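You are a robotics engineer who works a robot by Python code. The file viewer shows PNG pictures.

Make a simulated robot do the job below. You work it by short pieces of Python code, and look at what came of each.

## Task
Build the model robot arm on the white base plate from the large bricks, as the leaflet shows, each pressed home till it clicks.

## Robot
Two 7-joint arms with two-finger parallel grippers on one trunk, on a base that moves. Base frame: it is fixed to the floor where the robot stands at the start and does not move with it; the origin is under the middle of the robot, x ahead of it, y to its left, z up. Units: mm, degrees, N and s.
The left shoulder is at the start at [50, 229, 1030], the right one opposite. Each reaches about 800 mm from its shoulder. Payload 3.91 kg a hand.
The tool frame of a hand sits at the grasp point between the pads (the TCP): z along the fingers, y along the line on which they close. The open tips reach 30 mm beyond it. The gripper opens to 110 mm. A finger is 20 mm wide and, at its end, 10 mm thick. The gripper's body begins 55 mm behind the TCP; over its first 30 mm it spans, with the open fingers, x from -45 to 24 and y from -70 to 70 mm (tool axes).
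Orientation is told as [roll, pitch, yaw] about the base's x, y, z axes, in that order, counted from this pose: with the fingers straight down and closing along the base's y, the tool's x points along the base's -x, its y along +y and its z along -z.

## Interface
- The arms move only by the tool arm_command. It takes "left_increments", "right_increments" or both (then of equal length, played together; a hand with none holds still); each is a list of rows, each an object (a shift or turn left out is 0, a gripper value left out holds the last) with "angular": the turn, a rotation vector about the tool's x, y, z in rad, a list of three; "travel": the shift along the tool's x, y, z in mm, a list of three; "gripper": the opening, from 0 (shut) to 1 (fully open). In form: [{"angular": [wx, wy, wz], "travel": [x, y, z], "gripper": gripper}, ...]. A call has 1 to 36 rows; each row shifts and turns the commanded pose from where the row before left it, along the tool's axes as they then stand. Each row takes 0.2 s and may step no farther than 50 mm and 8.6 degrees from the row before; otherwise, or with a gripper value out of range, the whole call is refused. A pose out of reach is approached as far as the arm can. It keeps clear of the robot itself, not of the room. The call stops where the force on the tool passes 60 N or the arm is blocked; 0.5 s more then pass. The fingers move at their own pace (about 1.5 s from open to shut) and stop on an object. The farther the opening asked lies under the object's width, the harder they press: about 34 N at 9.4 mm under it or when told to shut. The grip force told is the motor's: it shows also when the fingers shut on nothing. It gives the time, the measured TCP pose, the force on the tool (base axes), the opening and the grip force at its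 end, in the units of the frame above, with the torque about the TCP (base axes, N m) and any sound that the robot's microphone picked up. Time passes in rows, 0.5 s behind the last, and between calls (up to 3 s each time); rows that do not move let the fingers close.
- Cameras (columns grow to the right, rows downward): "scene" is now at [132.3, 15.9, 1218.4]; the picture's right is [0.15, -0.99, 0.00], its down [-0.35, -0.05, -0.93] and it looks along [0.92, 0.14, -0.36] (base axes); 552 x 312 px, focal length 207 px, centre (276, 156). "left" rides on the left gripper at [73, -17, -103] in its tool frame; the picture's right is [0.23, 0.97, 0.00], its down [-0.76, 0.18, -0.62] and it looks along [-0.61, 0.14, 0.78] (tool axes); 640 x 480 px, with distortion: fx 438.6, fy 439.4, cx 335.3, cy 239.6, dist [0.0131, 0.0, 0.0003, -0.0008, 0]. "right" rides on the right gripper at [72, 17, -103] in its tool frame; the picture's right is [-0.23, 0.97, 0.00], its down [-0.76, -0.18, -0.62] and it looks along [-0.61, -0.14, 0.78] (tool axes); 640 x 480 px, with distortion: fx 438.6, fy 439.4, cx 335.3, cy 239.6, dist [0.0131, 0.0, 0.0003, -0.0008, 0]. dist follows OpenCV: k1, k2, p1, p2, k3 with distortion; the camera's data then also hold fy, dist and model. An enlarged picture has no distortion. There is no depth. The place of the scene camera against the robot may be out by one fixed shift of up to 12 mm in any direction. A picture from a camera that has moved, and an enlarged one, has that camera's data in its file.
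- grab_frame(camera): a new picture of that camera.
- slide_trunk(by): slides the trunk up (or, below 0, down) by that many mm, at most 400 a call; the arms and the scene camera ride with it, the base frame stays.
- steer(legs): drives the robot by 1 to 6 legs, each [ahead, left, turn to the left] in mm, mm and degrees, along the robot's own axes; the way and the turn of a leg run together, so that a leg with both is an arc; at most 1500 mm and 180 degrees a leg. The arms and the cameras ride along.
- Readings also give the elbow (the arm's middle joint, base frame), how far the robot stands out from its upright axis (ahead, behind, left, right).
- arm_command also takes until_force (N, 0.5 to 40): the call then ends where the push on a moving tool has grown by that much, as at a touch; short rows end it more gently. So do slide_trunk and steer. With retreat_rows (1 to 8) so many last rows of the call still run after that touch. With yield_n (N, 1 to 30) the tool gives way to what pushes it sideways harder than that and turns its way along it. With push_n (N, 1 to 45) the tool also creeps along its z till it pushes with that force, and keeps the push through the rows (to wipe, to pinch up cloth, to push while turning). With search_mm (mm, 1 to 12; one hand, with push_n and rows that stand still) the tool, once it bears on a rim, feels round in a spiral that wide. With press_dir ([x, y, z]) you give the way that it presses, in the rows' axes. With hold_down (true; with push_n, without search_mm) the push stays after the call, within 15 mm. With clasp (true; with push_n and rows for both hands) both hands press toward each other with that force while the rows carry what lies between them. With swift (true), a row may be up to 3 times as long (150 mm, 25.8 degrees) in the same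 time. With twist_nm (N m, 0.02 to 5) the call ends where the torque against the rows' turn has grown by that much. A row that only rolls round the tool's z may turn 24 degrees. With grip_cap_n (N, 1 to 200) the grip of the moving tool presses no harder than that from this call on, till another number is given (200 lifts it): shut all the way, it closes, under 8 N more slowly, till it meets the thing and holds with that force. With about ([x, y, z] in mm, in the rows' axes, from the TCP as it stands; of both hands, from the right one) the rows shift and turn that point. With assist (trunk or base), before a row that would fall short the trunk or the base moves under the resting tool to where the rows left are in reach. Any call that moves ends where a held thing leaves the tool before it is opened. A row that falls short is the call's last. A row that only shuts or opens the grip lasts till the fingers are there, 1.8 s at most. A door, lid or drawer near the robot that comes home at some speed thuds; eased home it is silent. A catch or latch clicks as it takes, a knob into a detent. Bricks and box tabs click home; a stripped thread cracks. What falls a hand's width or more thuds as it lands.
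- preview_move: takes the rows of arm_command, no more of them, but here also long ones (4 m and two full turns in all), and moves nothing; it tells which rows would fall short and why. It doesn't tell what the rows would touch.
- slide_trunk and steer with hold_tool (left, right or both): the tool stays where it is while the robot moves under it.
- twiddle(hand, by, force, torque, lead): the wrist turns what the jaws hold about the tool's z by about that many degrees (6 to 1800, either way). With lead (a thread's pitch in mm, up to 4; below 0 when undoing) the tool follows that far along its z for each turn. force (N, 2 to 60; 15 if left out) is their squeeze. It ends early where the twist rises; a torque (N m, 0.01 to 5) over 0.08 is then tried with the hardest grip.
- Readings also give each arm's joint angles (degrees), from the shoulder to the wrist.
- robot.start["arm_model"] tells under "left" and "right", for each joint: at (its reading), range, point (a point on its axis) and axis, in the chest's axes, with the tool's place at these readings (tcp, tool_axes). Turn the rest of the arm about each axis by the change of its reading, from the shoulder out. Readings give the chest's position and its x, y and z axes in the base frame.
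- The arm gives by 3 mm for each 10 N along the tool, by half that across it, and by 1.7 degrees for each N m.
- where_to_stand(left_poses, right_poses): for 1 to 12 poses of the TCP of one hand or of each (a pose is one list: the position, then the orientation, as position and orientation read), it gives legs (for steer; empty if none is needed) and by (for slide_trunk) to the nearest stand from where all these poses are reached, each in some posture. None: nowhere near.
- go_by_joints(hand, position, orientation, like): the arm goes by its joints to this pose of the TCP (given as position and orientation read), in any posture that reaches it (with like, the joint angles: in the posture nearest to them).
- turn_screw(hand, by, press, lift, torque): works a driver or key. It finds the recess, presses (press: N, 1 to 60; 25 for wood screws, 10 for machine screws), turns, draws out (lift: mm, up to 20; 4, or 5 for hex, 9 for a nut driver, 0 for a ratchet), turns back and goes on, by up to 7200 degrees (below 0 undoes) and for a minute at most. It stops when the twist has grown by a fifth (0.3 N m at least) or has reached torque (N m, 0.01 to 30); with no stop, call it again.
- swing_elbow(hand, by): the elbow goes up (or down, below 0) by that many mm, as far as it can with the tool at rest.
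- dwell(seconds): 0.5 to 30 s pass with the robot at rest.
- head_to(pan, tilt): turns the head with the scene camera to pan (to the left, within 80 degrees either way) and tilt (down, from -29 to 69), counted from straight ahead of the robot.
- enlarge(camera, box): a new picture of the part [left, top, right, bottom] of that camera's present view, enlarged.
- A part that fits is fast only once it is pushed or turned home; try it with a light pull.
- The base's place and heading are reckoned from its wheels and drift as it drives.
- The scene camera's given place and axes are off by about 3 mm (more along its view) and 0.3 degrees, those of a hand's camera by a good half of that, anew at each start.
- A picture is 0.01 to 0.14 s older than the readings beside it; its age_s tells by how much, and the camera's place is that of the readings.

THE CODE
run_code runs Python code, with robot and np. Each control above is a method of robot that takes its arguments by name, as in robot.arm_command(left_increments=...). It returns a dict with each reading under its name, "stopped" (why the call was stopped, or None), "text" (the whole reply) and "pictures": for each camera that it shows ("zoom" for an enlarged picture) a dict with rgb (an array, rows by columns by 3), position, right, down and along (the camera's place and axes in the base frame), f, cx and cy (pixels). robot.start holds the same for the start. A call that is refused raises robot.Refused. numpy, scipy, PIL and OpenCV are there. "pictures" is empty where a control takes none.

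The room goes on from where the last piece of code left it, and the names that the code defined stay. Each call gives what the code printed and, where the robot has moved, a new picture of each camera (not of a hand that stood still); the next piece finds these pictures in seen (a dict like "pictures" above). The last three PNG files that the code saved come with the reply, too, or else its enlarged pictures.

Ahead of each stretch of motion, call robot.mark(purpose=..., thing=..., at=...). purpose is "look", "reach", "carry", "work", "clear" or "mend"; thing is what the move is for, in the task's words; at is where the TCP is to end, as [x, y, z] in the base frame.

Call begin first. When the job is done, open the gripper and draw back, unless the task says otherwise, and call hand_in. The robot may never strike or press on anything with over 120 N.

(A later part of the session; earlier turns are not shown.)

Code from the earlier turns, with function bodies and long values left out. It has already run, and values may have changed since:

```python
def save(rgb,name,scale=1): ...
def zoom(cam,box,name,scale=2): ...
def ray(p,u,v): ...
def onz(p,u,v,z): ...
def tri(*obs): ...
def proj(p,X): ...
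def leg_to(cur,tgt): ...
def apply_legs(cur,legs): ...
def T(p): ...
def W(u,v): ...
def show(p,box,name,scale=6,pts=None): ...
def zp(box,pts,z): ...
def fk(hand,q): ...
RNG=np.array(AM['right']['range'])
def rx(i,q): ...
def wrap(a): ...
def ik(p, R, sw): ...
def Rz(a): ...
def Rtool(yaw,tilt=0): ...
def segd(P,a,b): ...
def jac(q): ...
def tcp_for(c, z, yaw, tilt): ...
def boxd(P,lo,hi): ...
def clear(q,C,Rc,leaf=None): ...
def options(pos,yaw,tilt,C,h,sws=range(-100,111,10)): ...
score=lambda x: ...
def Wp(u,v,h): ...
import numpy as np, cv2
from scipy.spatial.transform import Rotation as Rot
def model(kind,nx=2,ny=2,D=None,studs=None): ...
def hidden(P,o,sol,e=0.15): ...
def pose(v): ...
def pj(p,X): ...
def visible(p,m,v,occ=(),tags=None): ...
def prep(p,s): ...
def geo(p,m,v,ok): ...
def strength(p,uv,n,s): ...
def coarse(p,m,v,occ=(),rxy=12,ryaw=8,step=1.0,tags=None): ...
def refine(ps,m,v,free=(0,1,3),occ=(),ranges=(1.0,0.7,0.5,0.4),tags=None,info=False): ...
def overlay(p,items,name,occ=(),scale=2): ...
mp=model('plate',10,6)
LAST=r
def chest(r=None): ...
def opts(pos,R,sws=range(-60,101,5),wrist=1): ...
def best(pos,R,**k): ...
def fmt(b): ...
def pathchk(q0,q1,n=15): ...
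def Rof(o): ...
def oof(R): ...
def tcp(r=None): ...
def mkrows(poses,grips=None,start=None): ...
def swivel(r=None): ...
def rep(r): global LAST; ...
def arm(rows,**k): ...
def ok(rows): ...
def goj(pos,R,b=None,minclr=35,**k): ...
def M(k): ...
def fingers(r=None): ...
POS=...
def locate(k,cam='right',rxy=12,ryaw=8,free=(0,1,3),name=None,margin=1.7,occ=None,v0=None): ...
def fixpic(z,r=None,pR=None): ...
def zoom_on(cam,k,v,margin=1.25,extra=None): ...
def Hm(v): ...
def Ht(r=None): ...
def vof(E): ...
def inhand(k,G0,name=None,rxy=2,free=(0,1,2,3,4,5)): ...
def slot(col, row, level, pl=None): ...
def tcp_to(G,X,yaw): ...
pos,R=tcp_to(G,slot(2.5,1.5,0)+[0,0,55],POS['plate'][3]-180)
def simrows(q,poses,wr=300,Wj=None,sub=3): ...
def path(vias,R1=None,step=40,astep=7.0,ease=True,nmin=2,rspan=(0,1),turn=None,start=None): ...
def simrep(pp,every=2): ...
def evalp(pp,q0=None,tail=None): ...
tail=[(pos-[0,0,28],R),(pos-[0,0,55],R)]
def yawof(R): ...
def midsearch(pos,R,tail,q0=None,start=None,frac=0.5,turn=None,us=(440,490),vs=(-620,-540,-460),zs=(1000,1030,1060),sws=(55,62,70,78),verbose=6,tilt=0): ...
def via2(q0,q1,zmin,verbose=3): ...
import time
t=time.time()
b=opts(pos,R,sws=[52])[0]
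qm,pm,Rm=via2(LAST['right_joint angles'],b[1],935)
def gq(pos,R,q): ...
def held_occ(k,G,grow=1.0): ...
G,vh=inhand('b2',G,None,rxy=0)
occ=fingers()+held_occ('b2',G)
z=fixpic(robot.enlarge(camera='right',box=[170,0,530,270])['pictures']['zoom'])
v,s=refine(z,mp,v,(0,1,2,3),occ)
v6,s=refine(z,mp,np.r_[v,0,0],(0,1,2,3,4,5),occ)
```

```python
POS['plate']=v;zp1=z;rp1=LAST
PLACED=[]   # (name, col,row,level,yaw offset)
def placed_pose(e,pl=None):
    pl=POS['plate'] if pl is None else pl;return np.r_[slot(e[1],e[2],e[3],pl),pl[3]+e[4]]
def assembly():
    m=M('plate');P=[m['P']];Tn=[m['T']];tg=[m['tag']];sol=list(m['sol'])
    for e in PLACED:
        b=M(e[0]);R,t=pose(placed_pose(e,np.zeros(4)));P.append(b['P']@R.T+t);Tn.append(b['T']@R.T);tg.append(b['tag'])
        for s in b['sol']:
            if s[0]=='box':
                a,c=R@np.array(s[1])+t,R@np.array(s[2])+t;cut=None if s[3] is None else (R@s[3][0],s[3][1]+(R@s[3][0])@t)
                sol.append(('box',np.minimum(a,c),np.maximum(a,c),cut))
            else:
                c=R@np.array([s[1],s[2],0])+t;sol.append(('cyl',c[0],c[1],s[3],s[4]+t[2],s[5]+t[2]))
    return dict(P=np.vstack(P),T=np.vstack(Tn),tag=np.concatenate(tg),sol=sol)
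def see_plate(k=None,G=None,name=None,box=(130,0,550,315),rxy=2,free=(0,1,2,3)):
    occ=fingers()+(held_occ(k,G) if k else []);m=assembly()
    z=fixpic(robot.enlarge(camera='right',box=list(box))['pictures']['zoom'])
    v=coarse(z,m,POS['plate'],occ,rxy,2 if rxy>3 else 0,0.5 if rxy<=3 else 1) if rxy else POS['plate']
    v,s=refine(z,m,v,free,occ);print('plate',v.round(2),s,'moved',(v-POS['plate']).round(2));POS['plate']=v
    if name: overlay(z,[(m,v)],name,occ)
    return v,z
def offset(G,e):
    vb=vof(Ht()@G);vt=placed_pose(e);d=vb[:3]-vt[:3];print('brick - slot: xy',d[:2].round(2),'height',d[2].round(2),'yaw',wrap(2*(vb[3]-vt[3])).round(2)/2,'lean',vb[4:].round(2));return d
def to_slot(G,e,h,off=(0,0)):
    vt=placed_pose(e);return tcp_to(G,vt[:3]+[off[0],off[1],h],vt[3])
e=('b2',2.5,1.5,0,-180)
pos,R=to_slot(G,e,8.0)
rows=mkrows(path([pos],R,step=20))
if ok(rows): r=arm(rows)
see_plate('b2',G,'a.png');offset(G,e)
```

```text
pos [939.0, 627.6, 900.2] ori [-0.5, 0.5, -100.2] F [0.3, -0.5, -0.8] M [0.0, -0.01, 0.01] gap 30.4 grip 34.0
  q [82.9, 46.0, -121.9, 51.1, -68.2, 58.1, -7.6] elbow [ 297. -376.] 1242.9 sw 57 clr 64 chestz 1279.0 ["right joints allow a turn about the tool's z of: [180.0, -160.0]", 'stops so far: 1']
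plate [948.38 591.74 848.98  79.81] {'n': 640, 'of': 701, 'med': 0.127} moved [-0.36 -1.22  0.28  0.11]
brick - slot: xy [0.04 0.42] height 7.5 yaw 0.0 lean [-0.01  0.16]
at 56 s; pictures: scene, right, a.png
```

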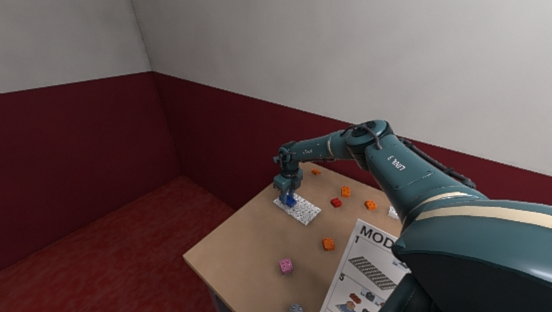

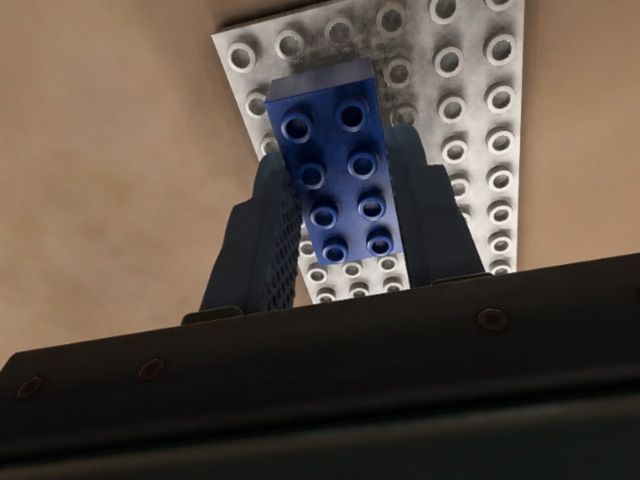

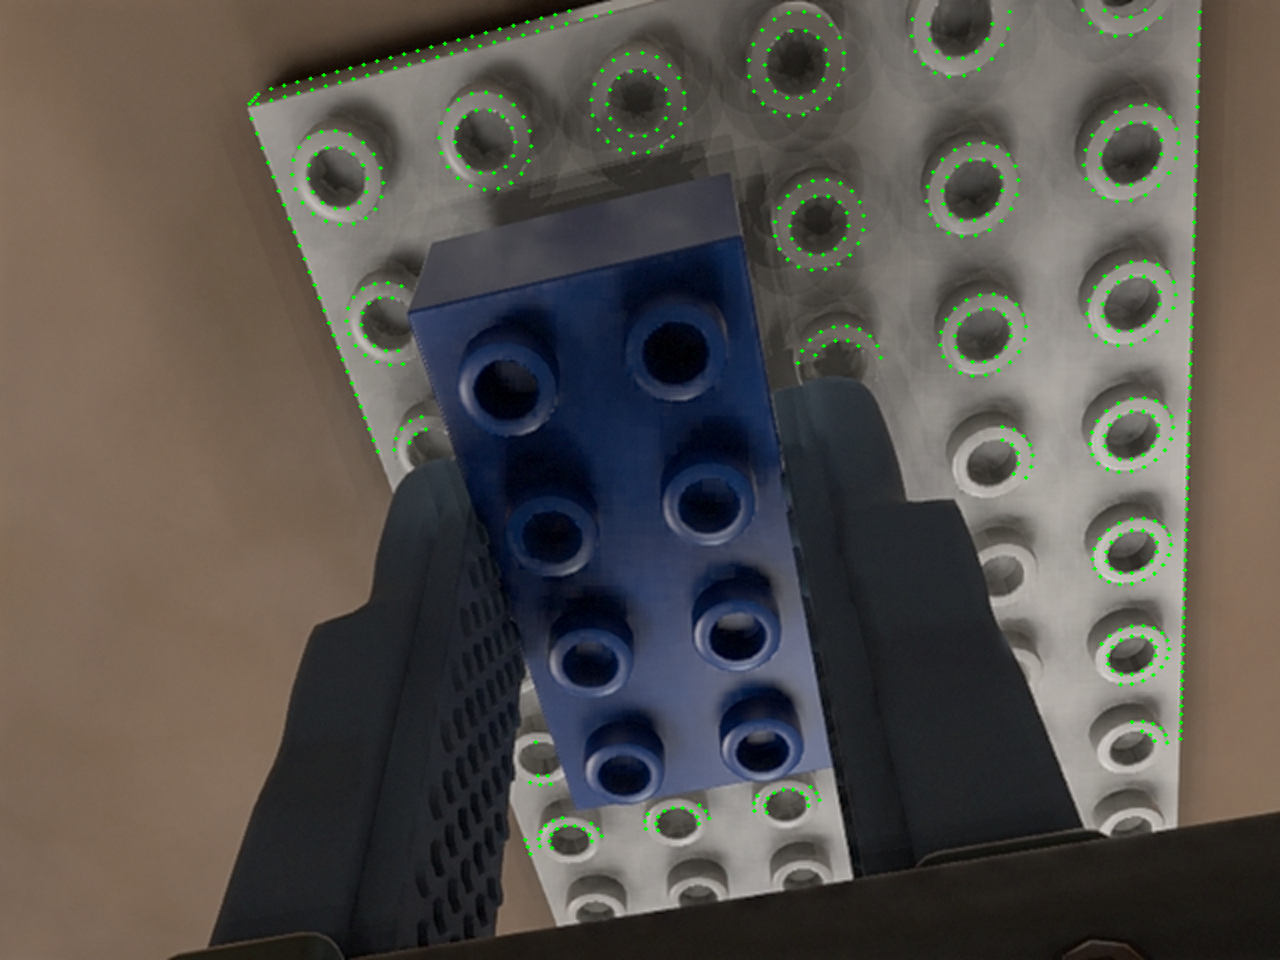

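```python
robot.mark(purpose="work",thing="blue brick",at=[939,627,892])
def press(G,e,n=25,rows_n=8,corr=True,**k):
    p,R=tcp();vb=vof(Ht()@G);vt=placed_pose(e);d=vt[:3]-vb[:3];d[2]=0
    rows=[{"travel":[float(x) for x in R.T@d]} if corr else {}]+[{}]*rows_n
    return arm(rows,push_n=n,press_dir=[float(x) for x in R.T@np.array([0,0,-1.])],**k)
r=press(G,e,28);print(r['text'])
G2,vh=inhand('b2',G,None,rxy=0);see_plate('b2',G2,'a.png');offset(G2,e)
```

```text
pos [938.2, 627.5, 890.9] ori [-0.3, 0.6, -100.4] F [-2.1, -6.3, 29.1] M [-0.35, 0.05, 0.02] gap 30.4 grip 33.6
  q [80.6, 44.5, -120.9, 47.7, -67.2, 57.9, -9.3] elbow [ 293. -369.] 1228.9 sw 57 clr 58 chestz 1279.8 ["right joints allow a turn about the tool's z of: [180.0, -160.0]", 'heard: click', 'stops so far: 1']
t: 58.1
left_position: [274.3, 744.7, 1329.5]
left_orientation: [-0.1, -0.3, 72.0]
left_contact_force: [0.6, 0.0, 0.2]
left_mean force: [0.19, 0.17, -0.07]
left_moment: [-0.03, -0.01, 0.02]
left_finger_gap: 110.0
left_grasp_force: 0.1
left_joint angles: [114.6, 40.9, -80.5, 89.2, 109.9, -115.1, 54.4]
left_elbow: [26.0, 648.0, 1384.7]
right_position: [938.2, 627.5, 890.9]
right_orientation: [-0.3, 0.6, -100.4]
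right_contact_force: [-2.1, -6.3, 29.1]
right_mean force: [-1.52, -4.96, 21.39]
right_moment: [-0.35, 0.05, 0.02]
right_finger_gap: 30.4
right_grasp_force: 33.6
right_joint angles: [80.6, 44.5, -120.9, 47.7, -67.2, 57.9, -9.3]
right_elbow: [839.6, 389.6, 1228.9]
right joints allow a turn about the tool's z of: [180.0, -160.0]
trunk travel left (down, up): [-498.0, 5.0]
robot x, y, heading: [339.7, 258.5, 71.9]
stands out: [637.0, 295.0, 487.0, 515.0]
chest position: [336.0, 256.8, 1279.8]
chest axes: [[0.3093, 0.9509, 0.0032], [-0.9509, 0.3093, -0.0021], [-0.003, -0.0024, 1.0]]
head pan, tilt: [-38.1, 32.9]
heard: click
stops so far: 1
in hand b2 t [-1.6  -0.13 37.21] world [ 9.3766e+02  6.2637e+02  8.5367e+02 -1.0044e+02 -2.4000e-01  2.0000e-02] yaw rel -0.04 {'n': 391, 'of': 433, 'med': 0.093}
plate [947.83 592.4  847.82  79.65] {'n': 601, 'of': 654, 'med': 0.14} moved [-0.55  0.66 -1.16 -0.16]
brick - slot: xy [-0.18 -0.38] height -0.55 yaw -0.095 lean [-0.24  0.02]
at 58 s; pictures: scene, right, left, a.png
```

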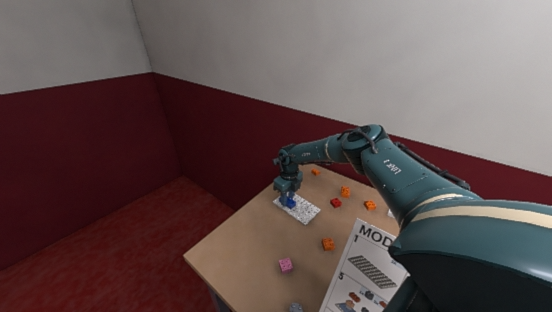

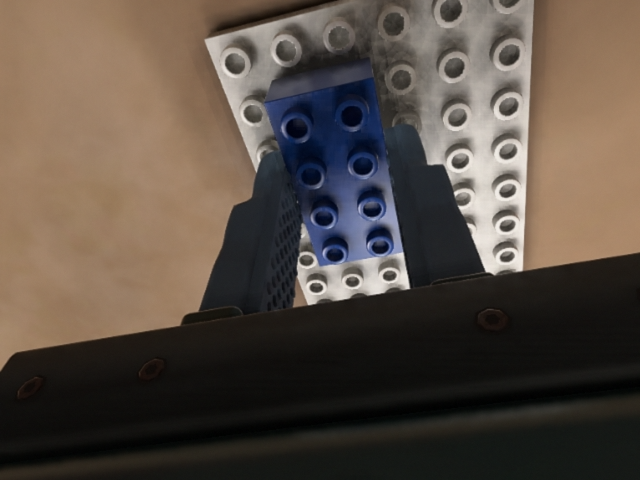

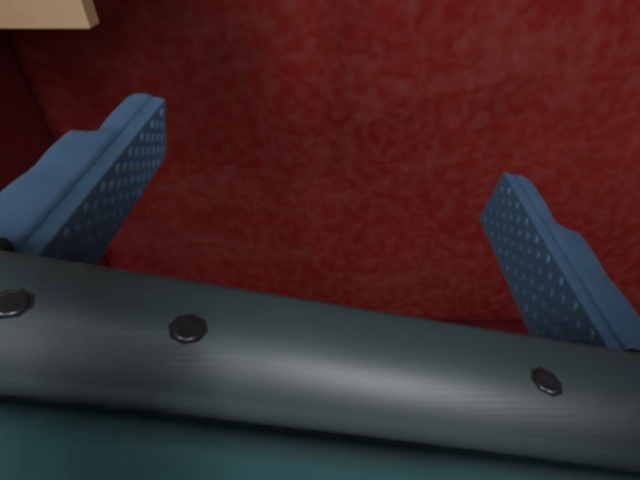

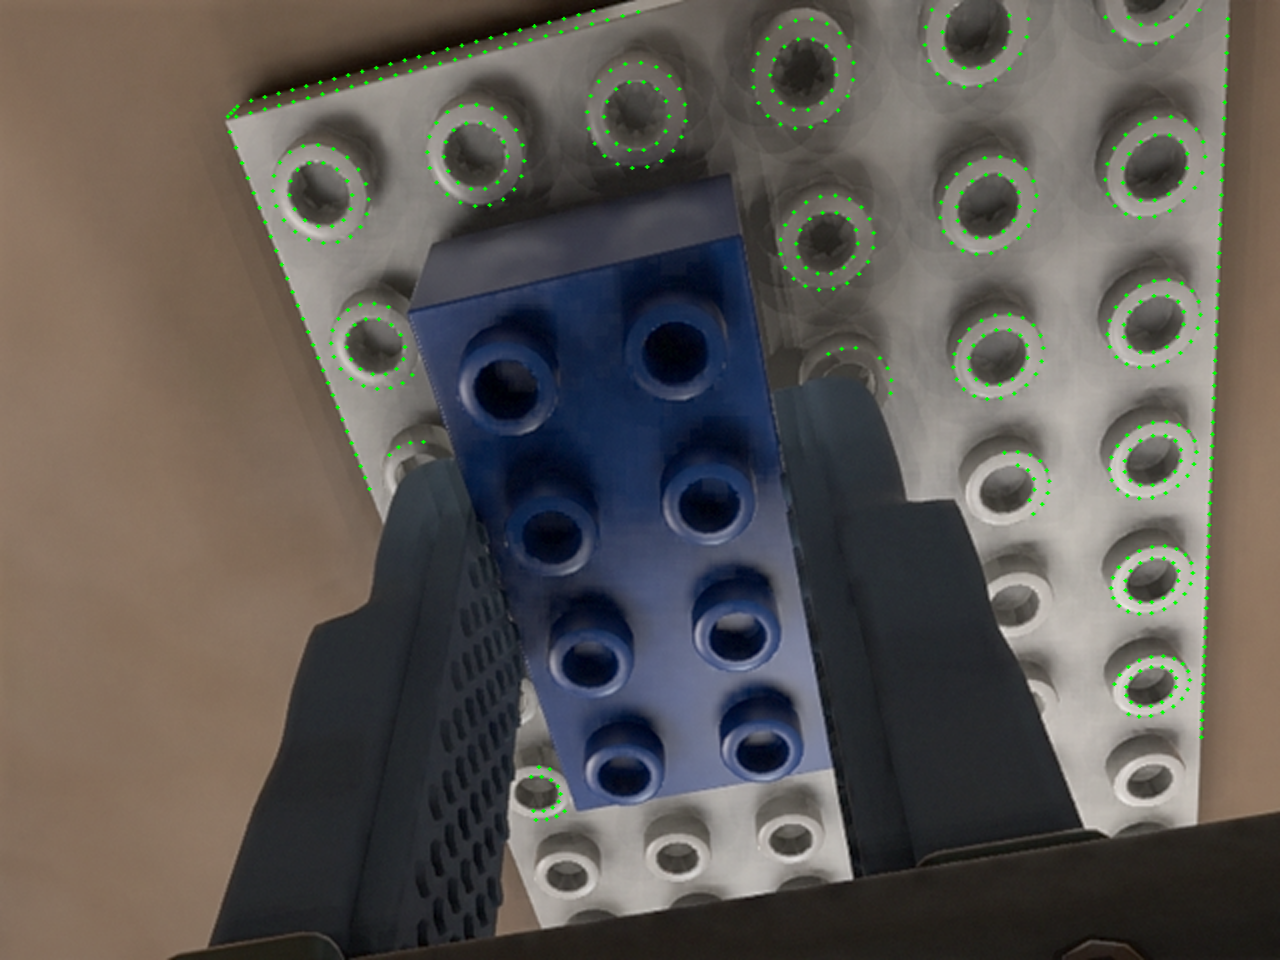

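```python
r=rep(robot.dwell(seconds=0.5));print(r.get('right_mean force'))
```

```text
pos [938.2, 627.6, 890.9] ori [-0.3, 0.6, -100.4] F [-2.9, -7.7, 29.0] M [-0.27, -0.13, 0.09] gap 30.4 grip 33.9
  q [80.6, 44.5, -120.9, 47.6, -67.2, 57.9, -9.3] elbow [ 293. -374.] 1230.9 sw 57 clr 58 chestz 1279.8 ['stops so far: 1']
[-2.08, -7.36, 28.72]
at 59 s; pictures: scene
```

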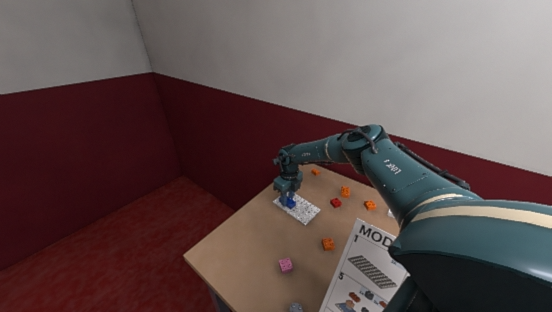

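```python
def shift(d,n=2,grip=None,still=0,**k):
    p,R=tcp();row={"travel":[float(x) for x in R.T@np.array(d,float)/n]}
    if grip is not None: row['gripper']=grip
    return arm([row]*n+[{}]*still,**k)
r=shift([0,0,10],2)
see_plate('b2',G2);offset(G2,e)
```

```text
pos [938.6, 629.2, 891.9] ori [-0.3, 0.6, -100.5] F [2.8, -0.2, 8.5] M [-0.26, 0.06, -0.04] gap 30.4 grip 33.6
  q [81.2, 45.0, -121.1, 48.8, -67.8, 57.8, -8.4] elbow [ 292. -372.] 1235.4 sw 57 clr 58 chestz 1278.9 ["right joints allow a turn about the tool's z of: [180.0, -160.0]", 'stops so far: 1']
plate [948.17 594.05 848.83  79.55] {'n': 600, 'of': 653, 'med': 0.133} moved [ 0.34  1.66  1.01 -0.1 ]
brick - slot: xy [-0.18 -0.35] height -0.55 yaw -0.095 lean [-0.24  0.03]
at 59 s; pictures: scene, 219_zoom.png
```

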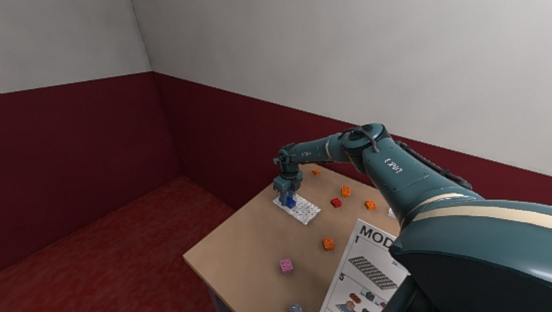

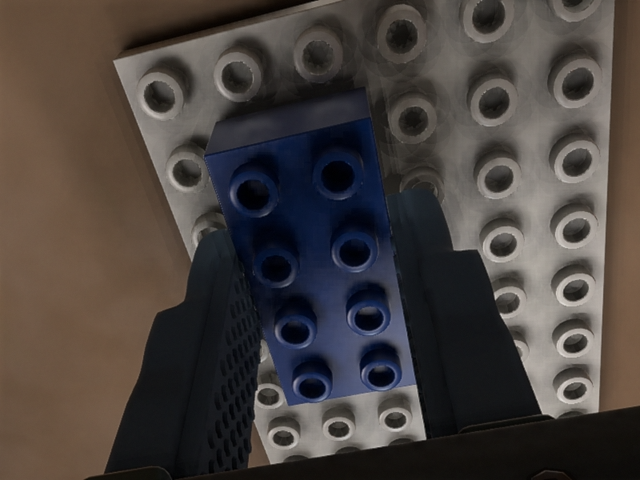

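```python
r=shift([0,0,6.5],2,still=2);print(r.get('right_mean force'))
see_plate('b2',G2);offset(G2,e)
```

```text
pos [939.1, 628.1, 892.1] ori [-0.3, 0.6, -100.4] F [-0.3, 0.5, -0.5] M [0.02, 0.01, 0.01] gap 30.4 grip 33.8
  q [81.5, 45.4, -121.1, 49.7, -68.0, 57.7, -8.3] elbow [ 296. -375.] 1235.8 sw 58 clr 60 chestz 1279.0 ["right joints allow a turn about the tool's z of: [180.0, -160.0]", 'stops so far: 1']
[-0.23, -0.16, -0.29]
plate [948.71 592.99 849.04  79.64] {'n': 606, 'of': 653, 'med': 0.136} moved [ 0.54 -1.06  0.21  0.08]
brick - slot: xy [-0.17 -0.38] height -0.57 yaw -0.075 lean [-0.24  0.02]
at 60 s; pictures: scene, 222_zoom.png
```

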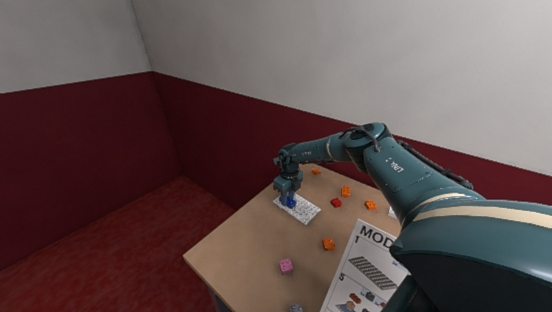

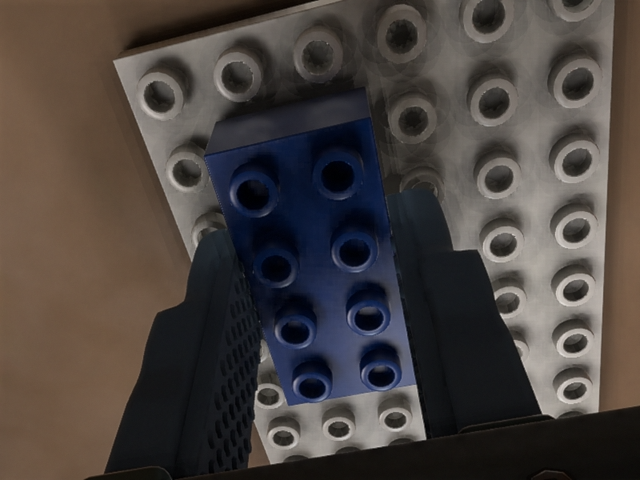

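```python
r=shift([0,0,3],1,still=2);print(r.get('right_mean force'))
see_plate('b2',G2);offset(G2,e)
```

```text
pos [938.1, 627.5, 896.3] ori [-0.3, 0.6, -100.3] F [0.4, 0.1, -1.6] M [0.04, 0.03, -0.03] gap 30.4 grip 34.0
  q [81.9, 45.7, -121.2, 50.1, -68.2, 58.0, -8.1] elbow [ 298. -377.] 1236.6 sw 58 clr 61 chestz 1279.1 ["right joints allow a turn about the tool's z of: [180.0, -160.0]", 'stops so far: 1']
[0.63, 0.25, -0.62]
plate [948.53 591.58 850.43  79.61] {'n': 338, 'of': 666, 'med': 0.178} moved [-0.18 -1.41  1.39 -0.02]
brick - slot: xy [-1.    0.43] height 2.24 yaw 0.05 lean [-0.24  0.02]
at 61 s; pictures: scene, right, 225_zoom.png
```

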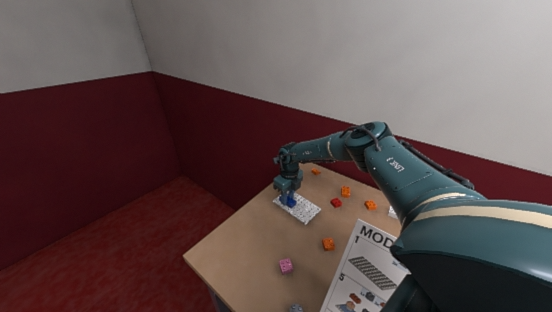

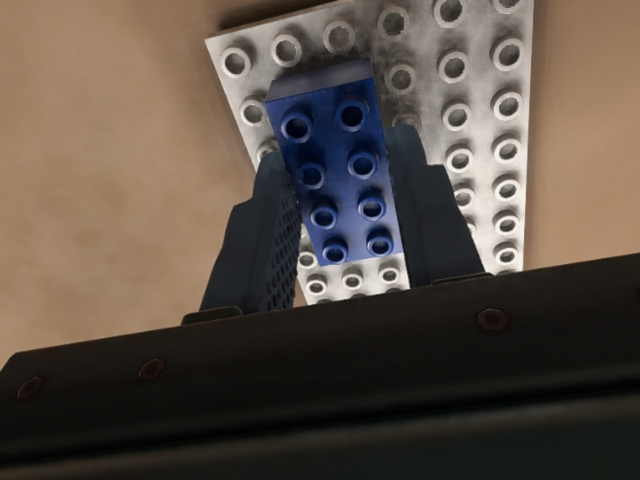

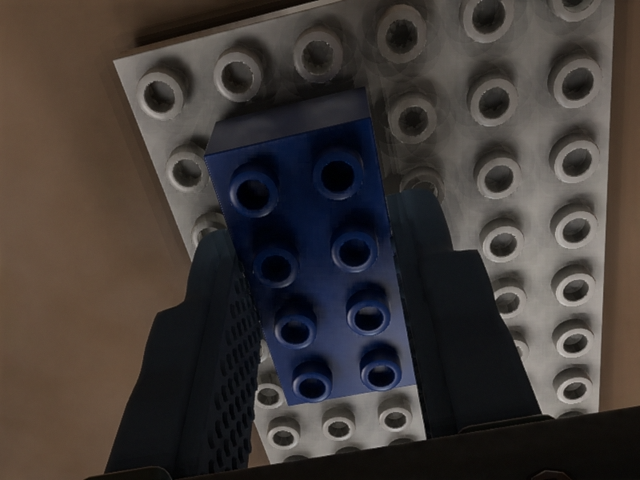

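```python
POS['plate']=np.array([948.5,592.5,848.9,79.65])
robot.mark(purpose="clear",thing="blue brick",at=[938,627,950])
p,R=tcp()
def loc(d): return [float(x) for x in R.T@np.array(d,float)]
rows=[{"travel":loc([0,0,-4.0])},{},{"gripper":0.42},{"travel":loc([0,0,12])},{"travel":loc([0,0,25]),"gripper":0.78},{"travel":loc([0,0,25])}]
r=arm(rows)
PLACED.append(e)
see_plate(name='a.png',rxy=4)
def grasp_pose(v,yaw,tilt,clear_=6.5):
    R=Rtool(yaw,tilt);s=abs(np.sin(np.radians(tilt)));h=clear_+10*s     # height of the tip's middle over the brick's underside
    d=R[:,2];tip=np.array([v[0],v[1],v[2]+h])
    back=(19.2-h)/2/abs(d[2]);hd=d*[1,1,0];tip=tip+hd*back+ (hd/np.linalg.norm(hd)*1.2 if s>0.01 else 0)
    return tip-30*d,R
for tilt in (20,25,30,35):
    pg,Rg=grasp_pose(POS['b1'],178.4,-tilt,6.2)
    print(tilt,T(pg),pg[2].round())
    for b in opts(pg,Rg,sws=range(-60,80,5)):
        if b[2]>3 and b[3]>40: print('  ',fmt(b))
```

```text
pos [938.4, 628.0, 954.4] ori [-0.3, 0.6, -100.4] F [0.9, -0.6, -0.4] M [0.0, -0.01, 0.0] gap 85.4 grip 0.1
  q [90.5, 50.3, -121.6, 58.2, -71.5, 63.5, -4.3] elbow [ 310. -395.] 1267.1 sw 62 clr 86 chestz 1279.1 ["right joints allow a turn about the tool's z of: [180.0, -170.0]", 'stops so far: 1']
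plate [948.1  593.68 848.51  79.52] {'n': 1961, 'of': 2154, 'med': 0.152} moved [-0.4   1.18 -0.39 -0.13]
20 [ 614. -723.] 886.0
   sw -20 q [  26.   88. -135.   42.   44.   33.  -47.] marg 12 clr 73 sv 0.12
25 [ 612. -723.] 886.0
   sw 60 q [ 110.  119. -143.   49.  -75.   32.    4.] marg 4 clr 42 sv 0.17
30 [ 610. -723.] 885.0
   sw -15 q [  20.   92. -124.   55.   73.   22.  -80.] marg 23 clr 86 sv 0.13
   sw 60 q [ 108.  122. -142.   55.  -82.   25.   11.] marg 5 clr 41 sv 0.16
35 [ 608. -723.] 885.0
   sw -15 q [  22.   92. -126.   59.   96.   21. -103.] marg 21 clr 87 sv 0.13
   sw 55 q [ 104.  122. -144.   59.  -87.   16.   20.] marg 3 clr 47 sv 0.11
at 63 s; pictures: scene, right, a.png
```

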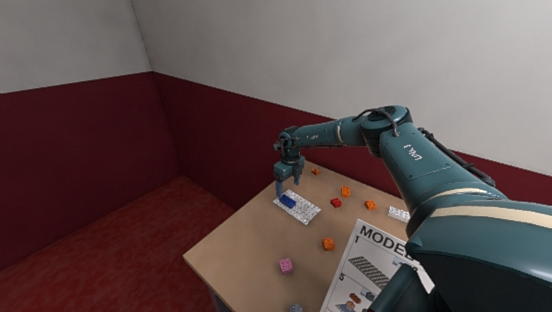

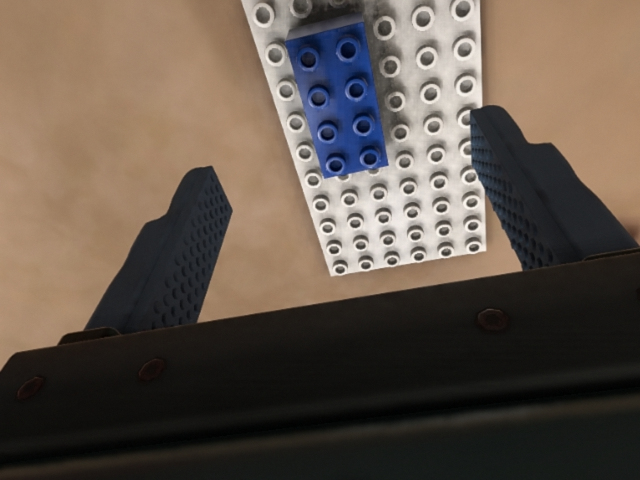

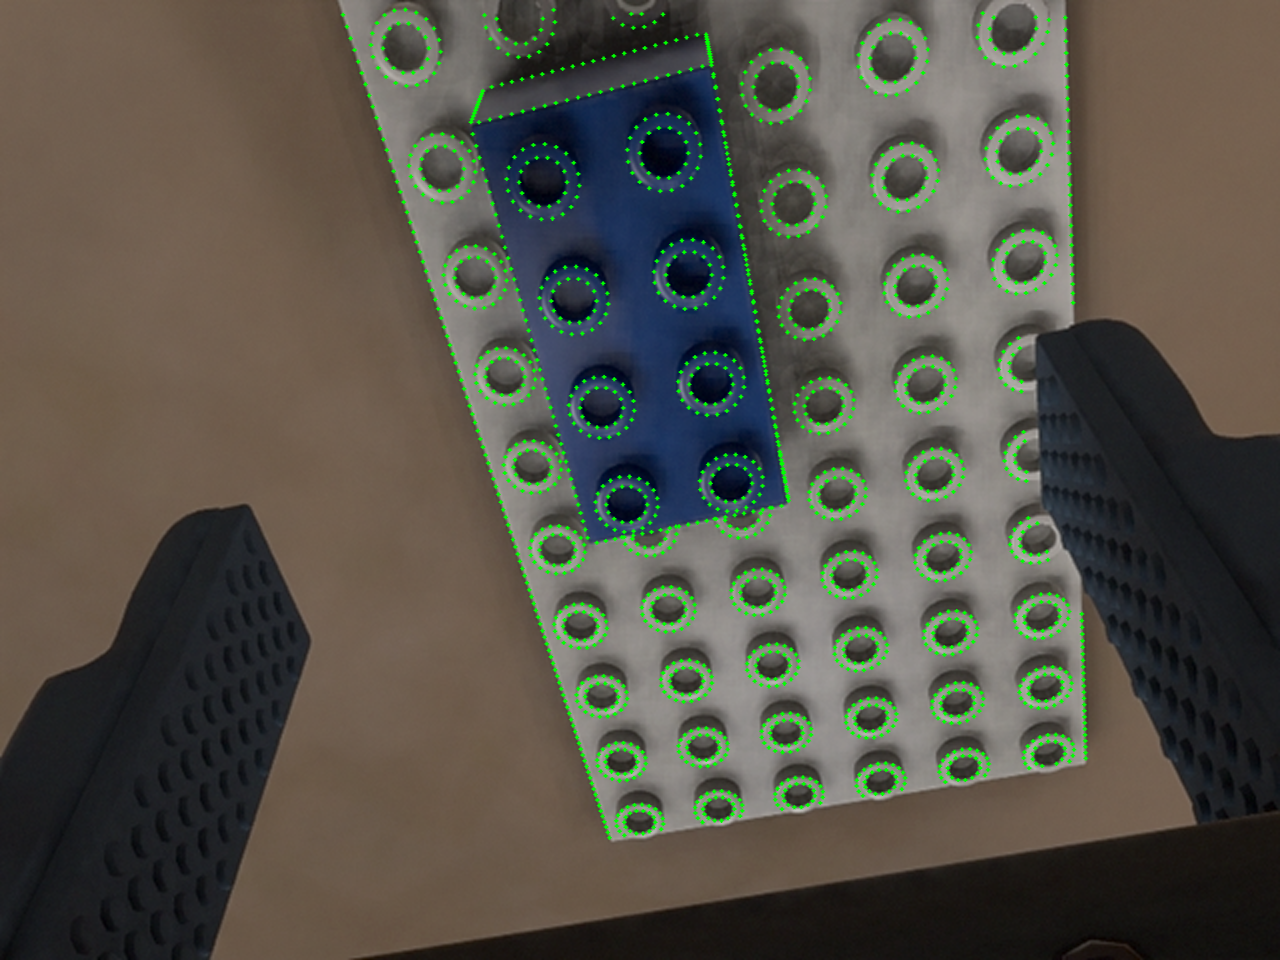

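```python
s=robot.grab_frame(camera='scene')['pictures']['scene'];C,Rc=chest();p,R,pts,_=fk('right',LAST['right_joint angles']);Pw=pts@Rc.T+C
im=cv2.resize(s['rgb'],None,fx=2.5,fy=2.5,interpolation=cv2.INTER_CUBIC)
for a,b in ((Pw[1],Pw[3]),(Pw[3],Pw[5])):
    for t in np.linspace(0.1,1,8):
        c=a+(b-a)*t;n=np.cross(b-a,c-s['position']);n/=np.linalg.norm(n)
        for rad,col in ((0,(255,255,0)),(45,(0,255,0)),(-45,(0,255,0)),(70,(255,0,0)),(-70,(255,0,0))):
            q=proj(s,c+n*rad)[0]*2.5;cv2.circle(im,(int(q[0]),int(q[1])),3,col,-1)
cv2.imwrite('a.png',im[...,::-1])
for tilt in (22,26,30):
    pg,Rg=grasp_pose(POS['b1'],178.4,-tilt,6.2)
    for b in opts(pg+[0,0,65],Rg,sws=range(20,70,10)):
        o=simrows(b[1],[(pg+[0,0,h],Rg) for h in (45,25,10,0)]);print(tilt,fmt(b),'->',o[-1][0].round(),round(o[-1][1]),round(o[-1][2]),round(o[-1][3],1))
```

```text
22 sw 20 q [  56.  108. -128.   56.  -18.   26.  -17.] marg 19 clr 112 sv 0.18 -> [  39.   89. -146.   45.   48.   30.  -52.] 77 -19 0.1
22 sw 30 q [  67.  111. -129.   56.  -35.   29.   -7.] marg 18 clr 108 sv 0.18 -> [ 111.  117. -146.   45.  -69.   35.    1.] 45 58 0.1
22 sw 40 q [  76.  114. -129.   56.  -50.   32.   -0.] marg 18 clr 101 sv 0.19 -> [ 111.  116. -147.   45.  -68.   35.    0.] 45 57 0.1
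22 sw 50 q [  85.  117. -128.   56.  -63.   36.    4.] marg 19 clr 91 sv 0.20 -> [ 111.  117. -146.   45.  -69.   35.    1.] 44 58 0.1
22 sw 60 q [  92.  120. -126.   56.  -74.   40.    7.] marg 21 clr 78 sv 0.21 -> [ 112.  117. -145.   45.  -72.   36.    1.] 41 60 0.1
26 sw 20 q [  55.  110. -127.   61.  -16.   20.  -19.] marg 20 clr 116 sv 0.19 -> [  42.   91. -145.   50.   55.   24.  -62.] 83 -14 0.1
26 sw 30 q [  66.  113. -129.   61.  -37.   22.   -6.] marg 18 clr 111 sv 0.19 -> [ 106.  117. -146.   50.  -68.   28.    4.] 52 53 0.1
26 sw 40 q [  75.  116. -128.   61.  -54.   25.    3.] marg 19 clr 104 sv 0.19 -> [ 105.  117. -146.   50.  -67.   28.    4.] 53 53 0.1
26 sw 50 q [  84.  119. -127.   61.  -67.   30.    9.] marg 20 clr 94 sv 0.20 -> [ 106.  117. -146.   50.  -68.   28.    4.] 52 53 0.1
26 sw 60 q [  91.  122. -125.   61.  -78.   35.   11.] marg 22 clr 79 sv 0.21 -> [ 109.  120. -143.   50.  -76.   31.    6.] 42 60 0.1
30 sw 20 q [  55.  112. -128.   65.  -12.   13.  -24.] marg 19 clr 118 sv 0.20 -> [ 102.  118. -147.   55.  -68.   20.    7.] 58 49 0.1
30 sw 30 q [  66.  115. -129.   65.  -40.   15.   -4.] marg 18 clr 114 sv 0.19 -> [ 102.  118. -147.   55.  -68.   20.    7.] 58 49 0.1
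30 sw 40 q [  75.  118. -129.   65.  -59.   19.    8.] marg 18 clr 106 sv 0.18 -> [ 103.  119. -146.   55.  -71.   21.    8.] 55 51 0.1
30 sw 50 q [  83.  121. -127.   65.  -73.   24.   14.] marg 20 clr 95 sv 0.18 -> [ 103.  118. -146.   55.  -71.   21.    8.] 56 50 0.1
30 sw 60 q [  91.  124. -125.   65.  -84.   30.   16.] marg 22 clr 79 sv 0.19 -> [ 108.  122. -142.   55.  -82.   25.   11.] 41 60 0.1
at 63 s; pictures: a.png
```

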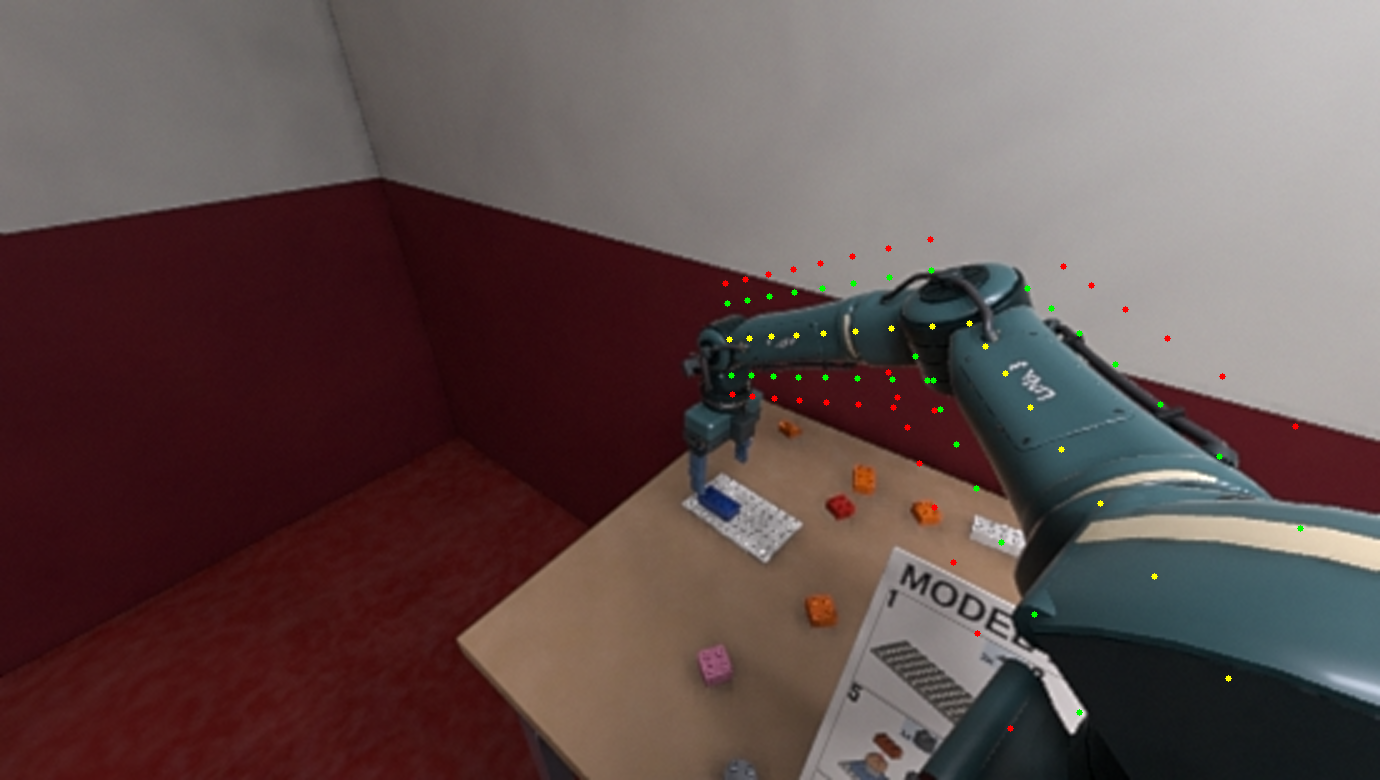

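```python
def goj(pos,R,b=None,minclr=35,minz=915,**k):
    b=b or best(pos,R,**k);c=pathchk(LAST['right_joint angles'],b[1])[0];print(fmt(b),{k:float(v) for k,v in c.items()})
    assert c['minclr']>=minclr and c['dev']<195 and c['minz']>=minz and c['minz']>min(pos[2],tcp()[0][2])-45 and c['maxu']<635, 'path not accepted'
    return gq(pos,R,b[1])
pg,Rg=grasp_pose(POS['b1'],178.4,-24,6.2)
ph=pg+[0,0,70];b=opts(ph,Rg,sws=[56])[0]
print(pathchk(LAST['right_joint angles'],b[1])[1].round()[::2])
robot.mark(purpose="reach",thing="second blue brick",at=[float(x) for x in pg.round()])
r=goj(ph,Rg,b)
v,z,im=locate('b1',rxy=6,ryaw=4,margin=1.3,free=(0,1,2,3),name='a.png')
```

```text
[[ 939.  627.  955.   86.]
 [1006.  565.  949.   85.]
 [1062.  490.  945.   85.]
 [1107.  406.  943.   84.]
 [1137.  314.  943.   85.]
 [1152.  215.  945.   85.]
 [1151.  114.  949.   86.]
 [1132.   13.  956.   87.]]
sw 56 q [  87.  120. -125.   59.  -72.   36.    9.] marg 22 clr 87 sv 0.21 {'minclr': 84.0, 'minz': 943.0, 'maxz': 956.0, 'dev': 97.0, 'maxu': 624.0}
pos [1131.1, 12.5, 956.4] ori [0.0, 23.8, 178.5] F [-1.3, 1.3, 0.8] M [-0.03, 0.02, -0.01] gap 85.4 grip 0.0
  q [84.2, 119.0, -125.2, 58.6, -66.7, 34.6, 6.8] elbow [ 274. -741.] 1283.4 sw 52 clr 92 chestz 1278.5 ['stops so far: 1']
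b1 [1138.55   12.3   848.58   88.39] {'n': 463, 'of': 465, 'med': 0.089}
at 66 s; pictures: scene, right, a.png
```

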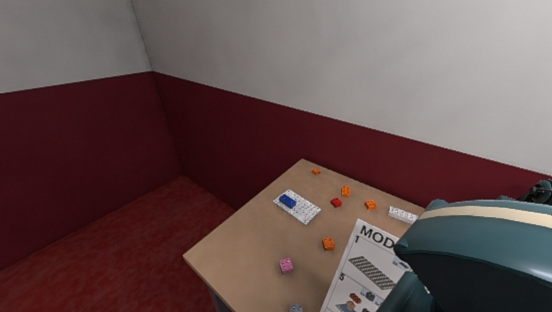

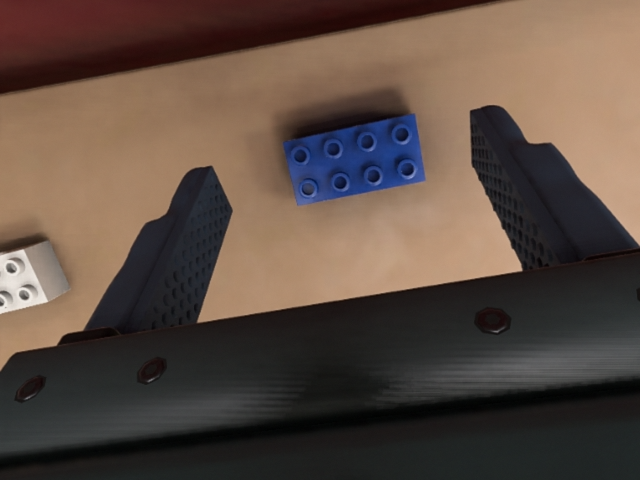

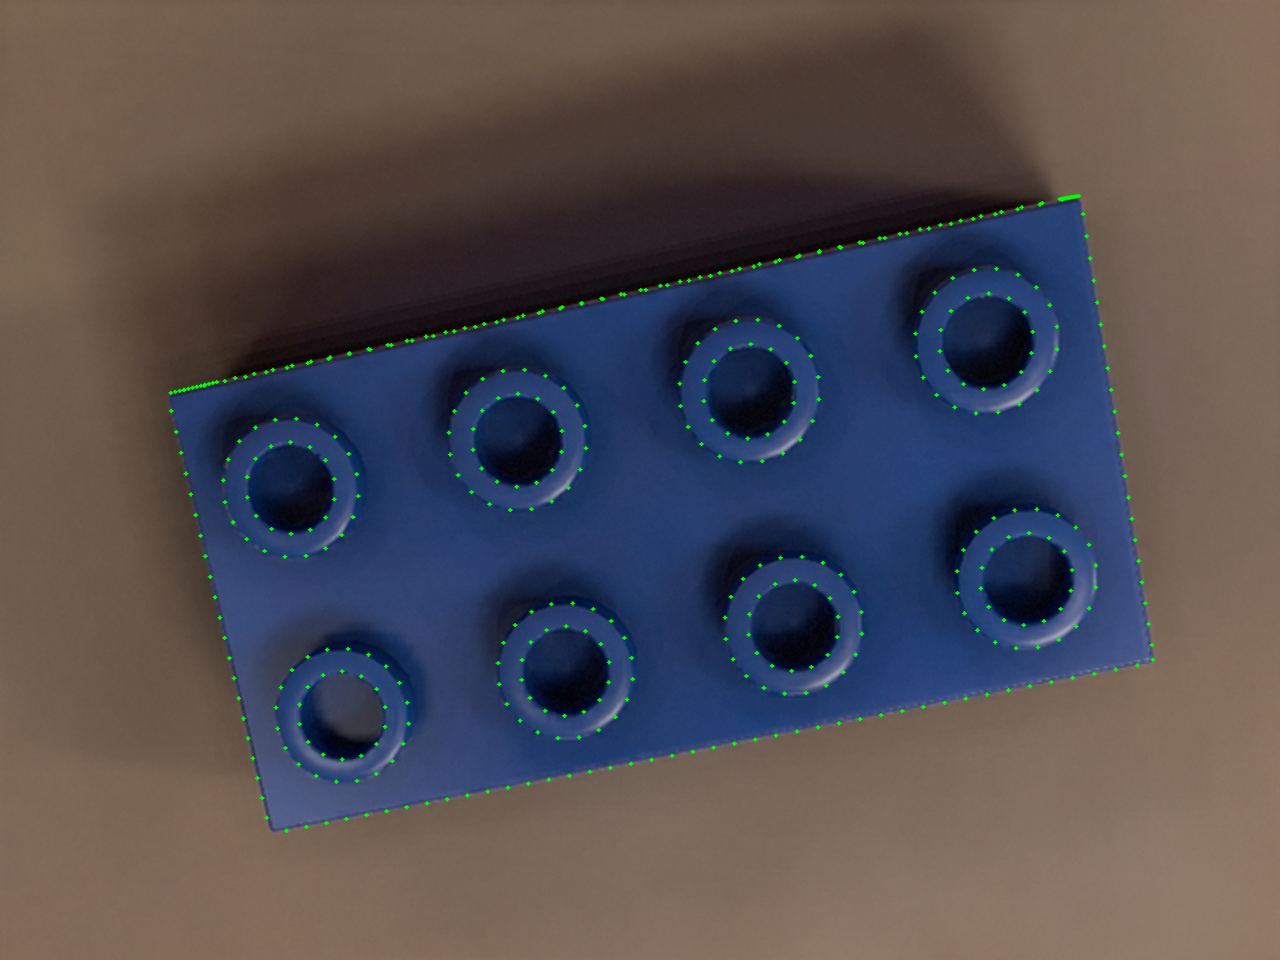

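```python
POS['b1']=v.copy();POS['b1'][2]=848.3
pg,Rg=grasp_pose(POS['b1'],v[3]+90,-24,6.3)
pp=path([pg],Rg,step=20);o=simrep(pp,1);rows=mkrows(pp)
if min(x[1] for x in o)>35 and ok(rows): r=arm(rows)
v,z,im=locate('b1',rxy=3,ryaw=2,margin=1.15,free=(0,1,2,3),name='a.png')
def grasp_err(v,yaw,tilt,cl):
    pg,Rg=grasp_pose(v,yaw,tilt,cl);p,R=tcp();print('to grasp (tool)',(R.T@(pg-p)).round(2),'base',(pg-p).round(2),'turn',np.degrees(Rot.from_matrix(R.T@Rg).as_rotvec()).round(2));return pg,Rg
grasp_err(v,v[3]+90,-24,6.3)
```

```text
1 [ 612. -724.] 945 [  86.  119. -128.   58.  -66.   33.    6.] clr 88 sw 51 err 0.1
2 [ 611. -724.] 930 [  90.  118. -133.   56.  -66.   32.    5.] clr 80 sw 51 err 0.1
3 [ 611. -724.] 913 [  95.  117. -138.   54.  -65.   31.    4.] clr 71 sw 51 err 0.1
4 [ 611. -724.] 897 [ 100.  116. -143.   51.  -64.   30.    3.] clr 62 sw 51 err 0.1
5 [ 610. -724.] 886 [ 105.  116. -147.   49.  -64.   30.    2.] clr 54 sw 51 err 0.1
pos [1128.9, 13.8, 884.4] ori [0.0, 24.5, 178.5] F [0.2, 0.1, 0.3] M [-0.02, -0.01, -0.01] gap 85.4 grip 0.0
  q [106.4, 116.7, -147.4, 49.3, -66.1, 29.3, 2.4] elbow [ 283. -728.] 1229.5 sw 52 clr 53 chestz 1280.9 ["right joints allow a turn about the tool's z of: [170.0, -170.0]", 'stops so far: 1']
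b1 [1139.61   12.94  848.88   88.4 ] {'n': 401, 'of': 405, 'med': 0.112}
to grasp (tool) [ 2.48  0.56 -1.35] base [ 1.68 -0.61  2.26] turn [-0.04 -0.5   0.1 ]
at 67 s; pictures: scene, right, a.png
```

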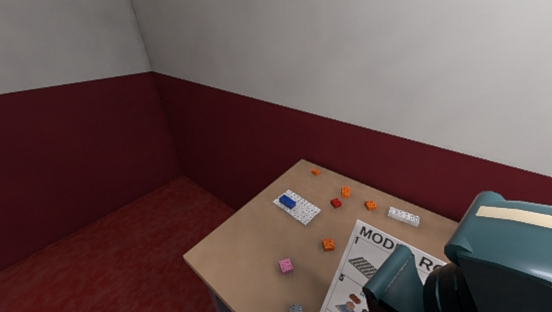

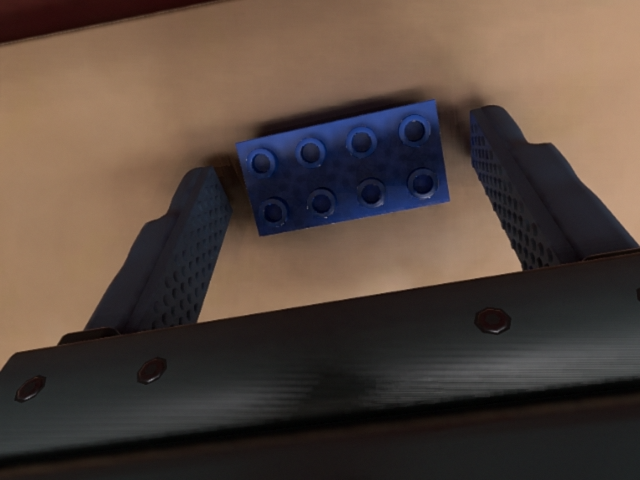

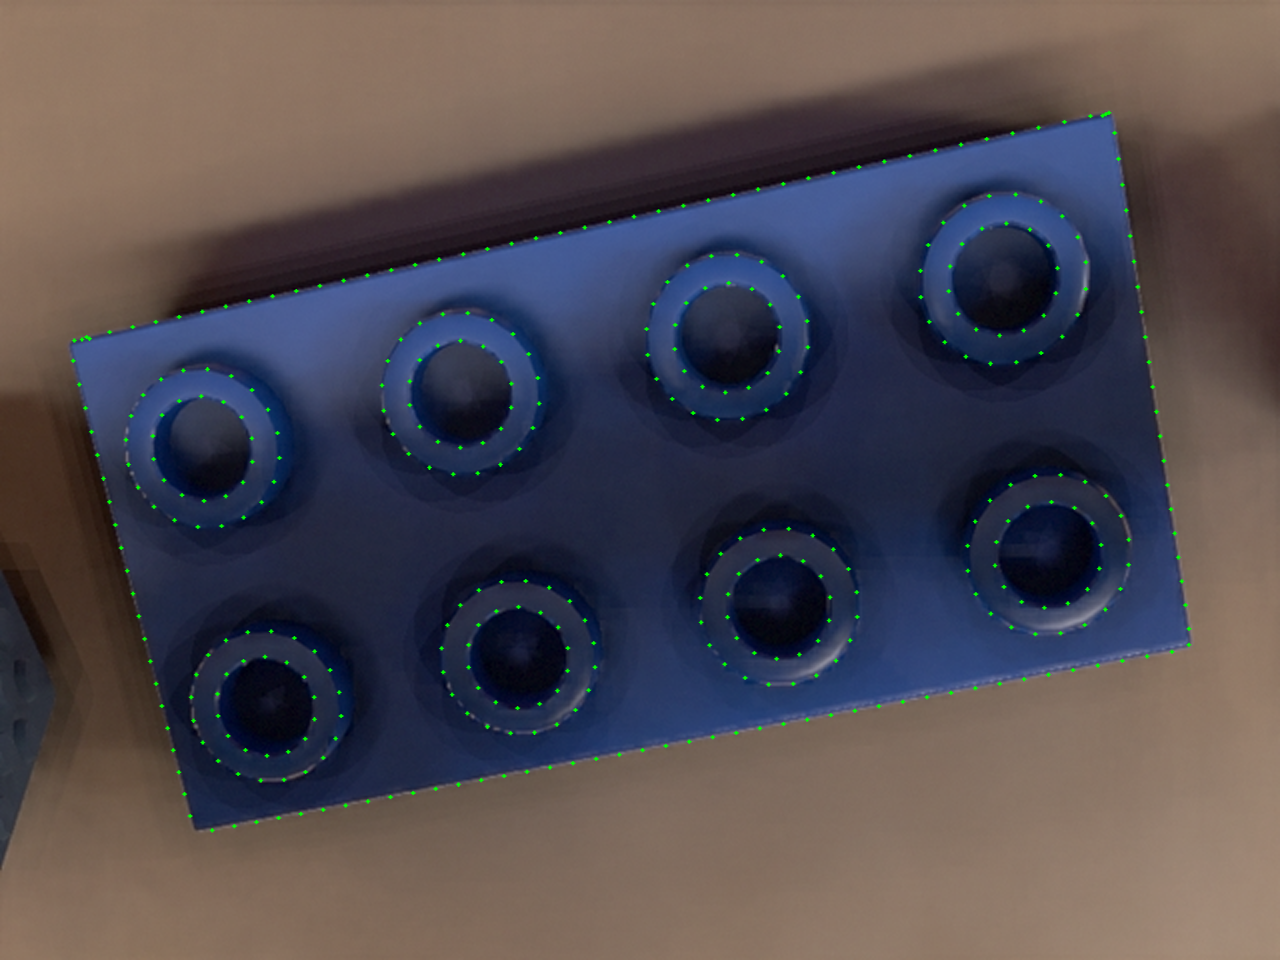

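```python
POS['b1']=v.copy()
def grip(k,pg,Rg,trim=True,name='a.png'):
    p,R=tcp();rows=(mkrows([(pg,Rg)])+[{}] if trim else [])+[{"gripper":0.0},{}]
    arm(rows);G0=np.linalg.inv(Ht())@Hm(POS[k]);G,vh=inhand(k,G0,name);tipclear(G);return G
def tipclear(G):
    Gi=np.linalg.inv(G);h=[(Gi@np.array([x,0,30,1]))[2] for x in(-10,10)];print('tip corners above underside',np.round(h,2),'along brick',(Gi@np.array([0,0,30,1]))[:2].round(2))
pg,Rg=grasp_pose(v,v[3]+90,-24.5,6.3)
G=grip('b1',pg,Rg)
```

```text
pos [1131.5, 12.8, 885.0] ori [0.1, 24.4, 178.2] F [0.4, -1.3, 0.4] M [0.0, 0.0, -0.01] gap 62.7 grip 33.7
  q [107.0, 117.1, -146.2, 48.9, -68.2, 30.4, 3.2] elbow [ 282. -726.] 1227.6 sw 54 clr 51 chestz 1280.4 ["right joints allow a turn about the tool's z of: [170.0, -170.0]", 'stops so far: 1']
in hand b1 t [-7.77 -0.25 38.46] world [ 1.14032e+03  1.27100e+01  8.46760e+02  8.81400e+01  1.10000e-01
 -6.50000e-01] yaw rel -90.06 {'n': 430, 'of': 465, 'med': 0.069}
tip corners above underside [ 6.85 14.9 ] along brick [-0.21 -3.7 ]
at 69 s; pictures: scene, right, a.png
```

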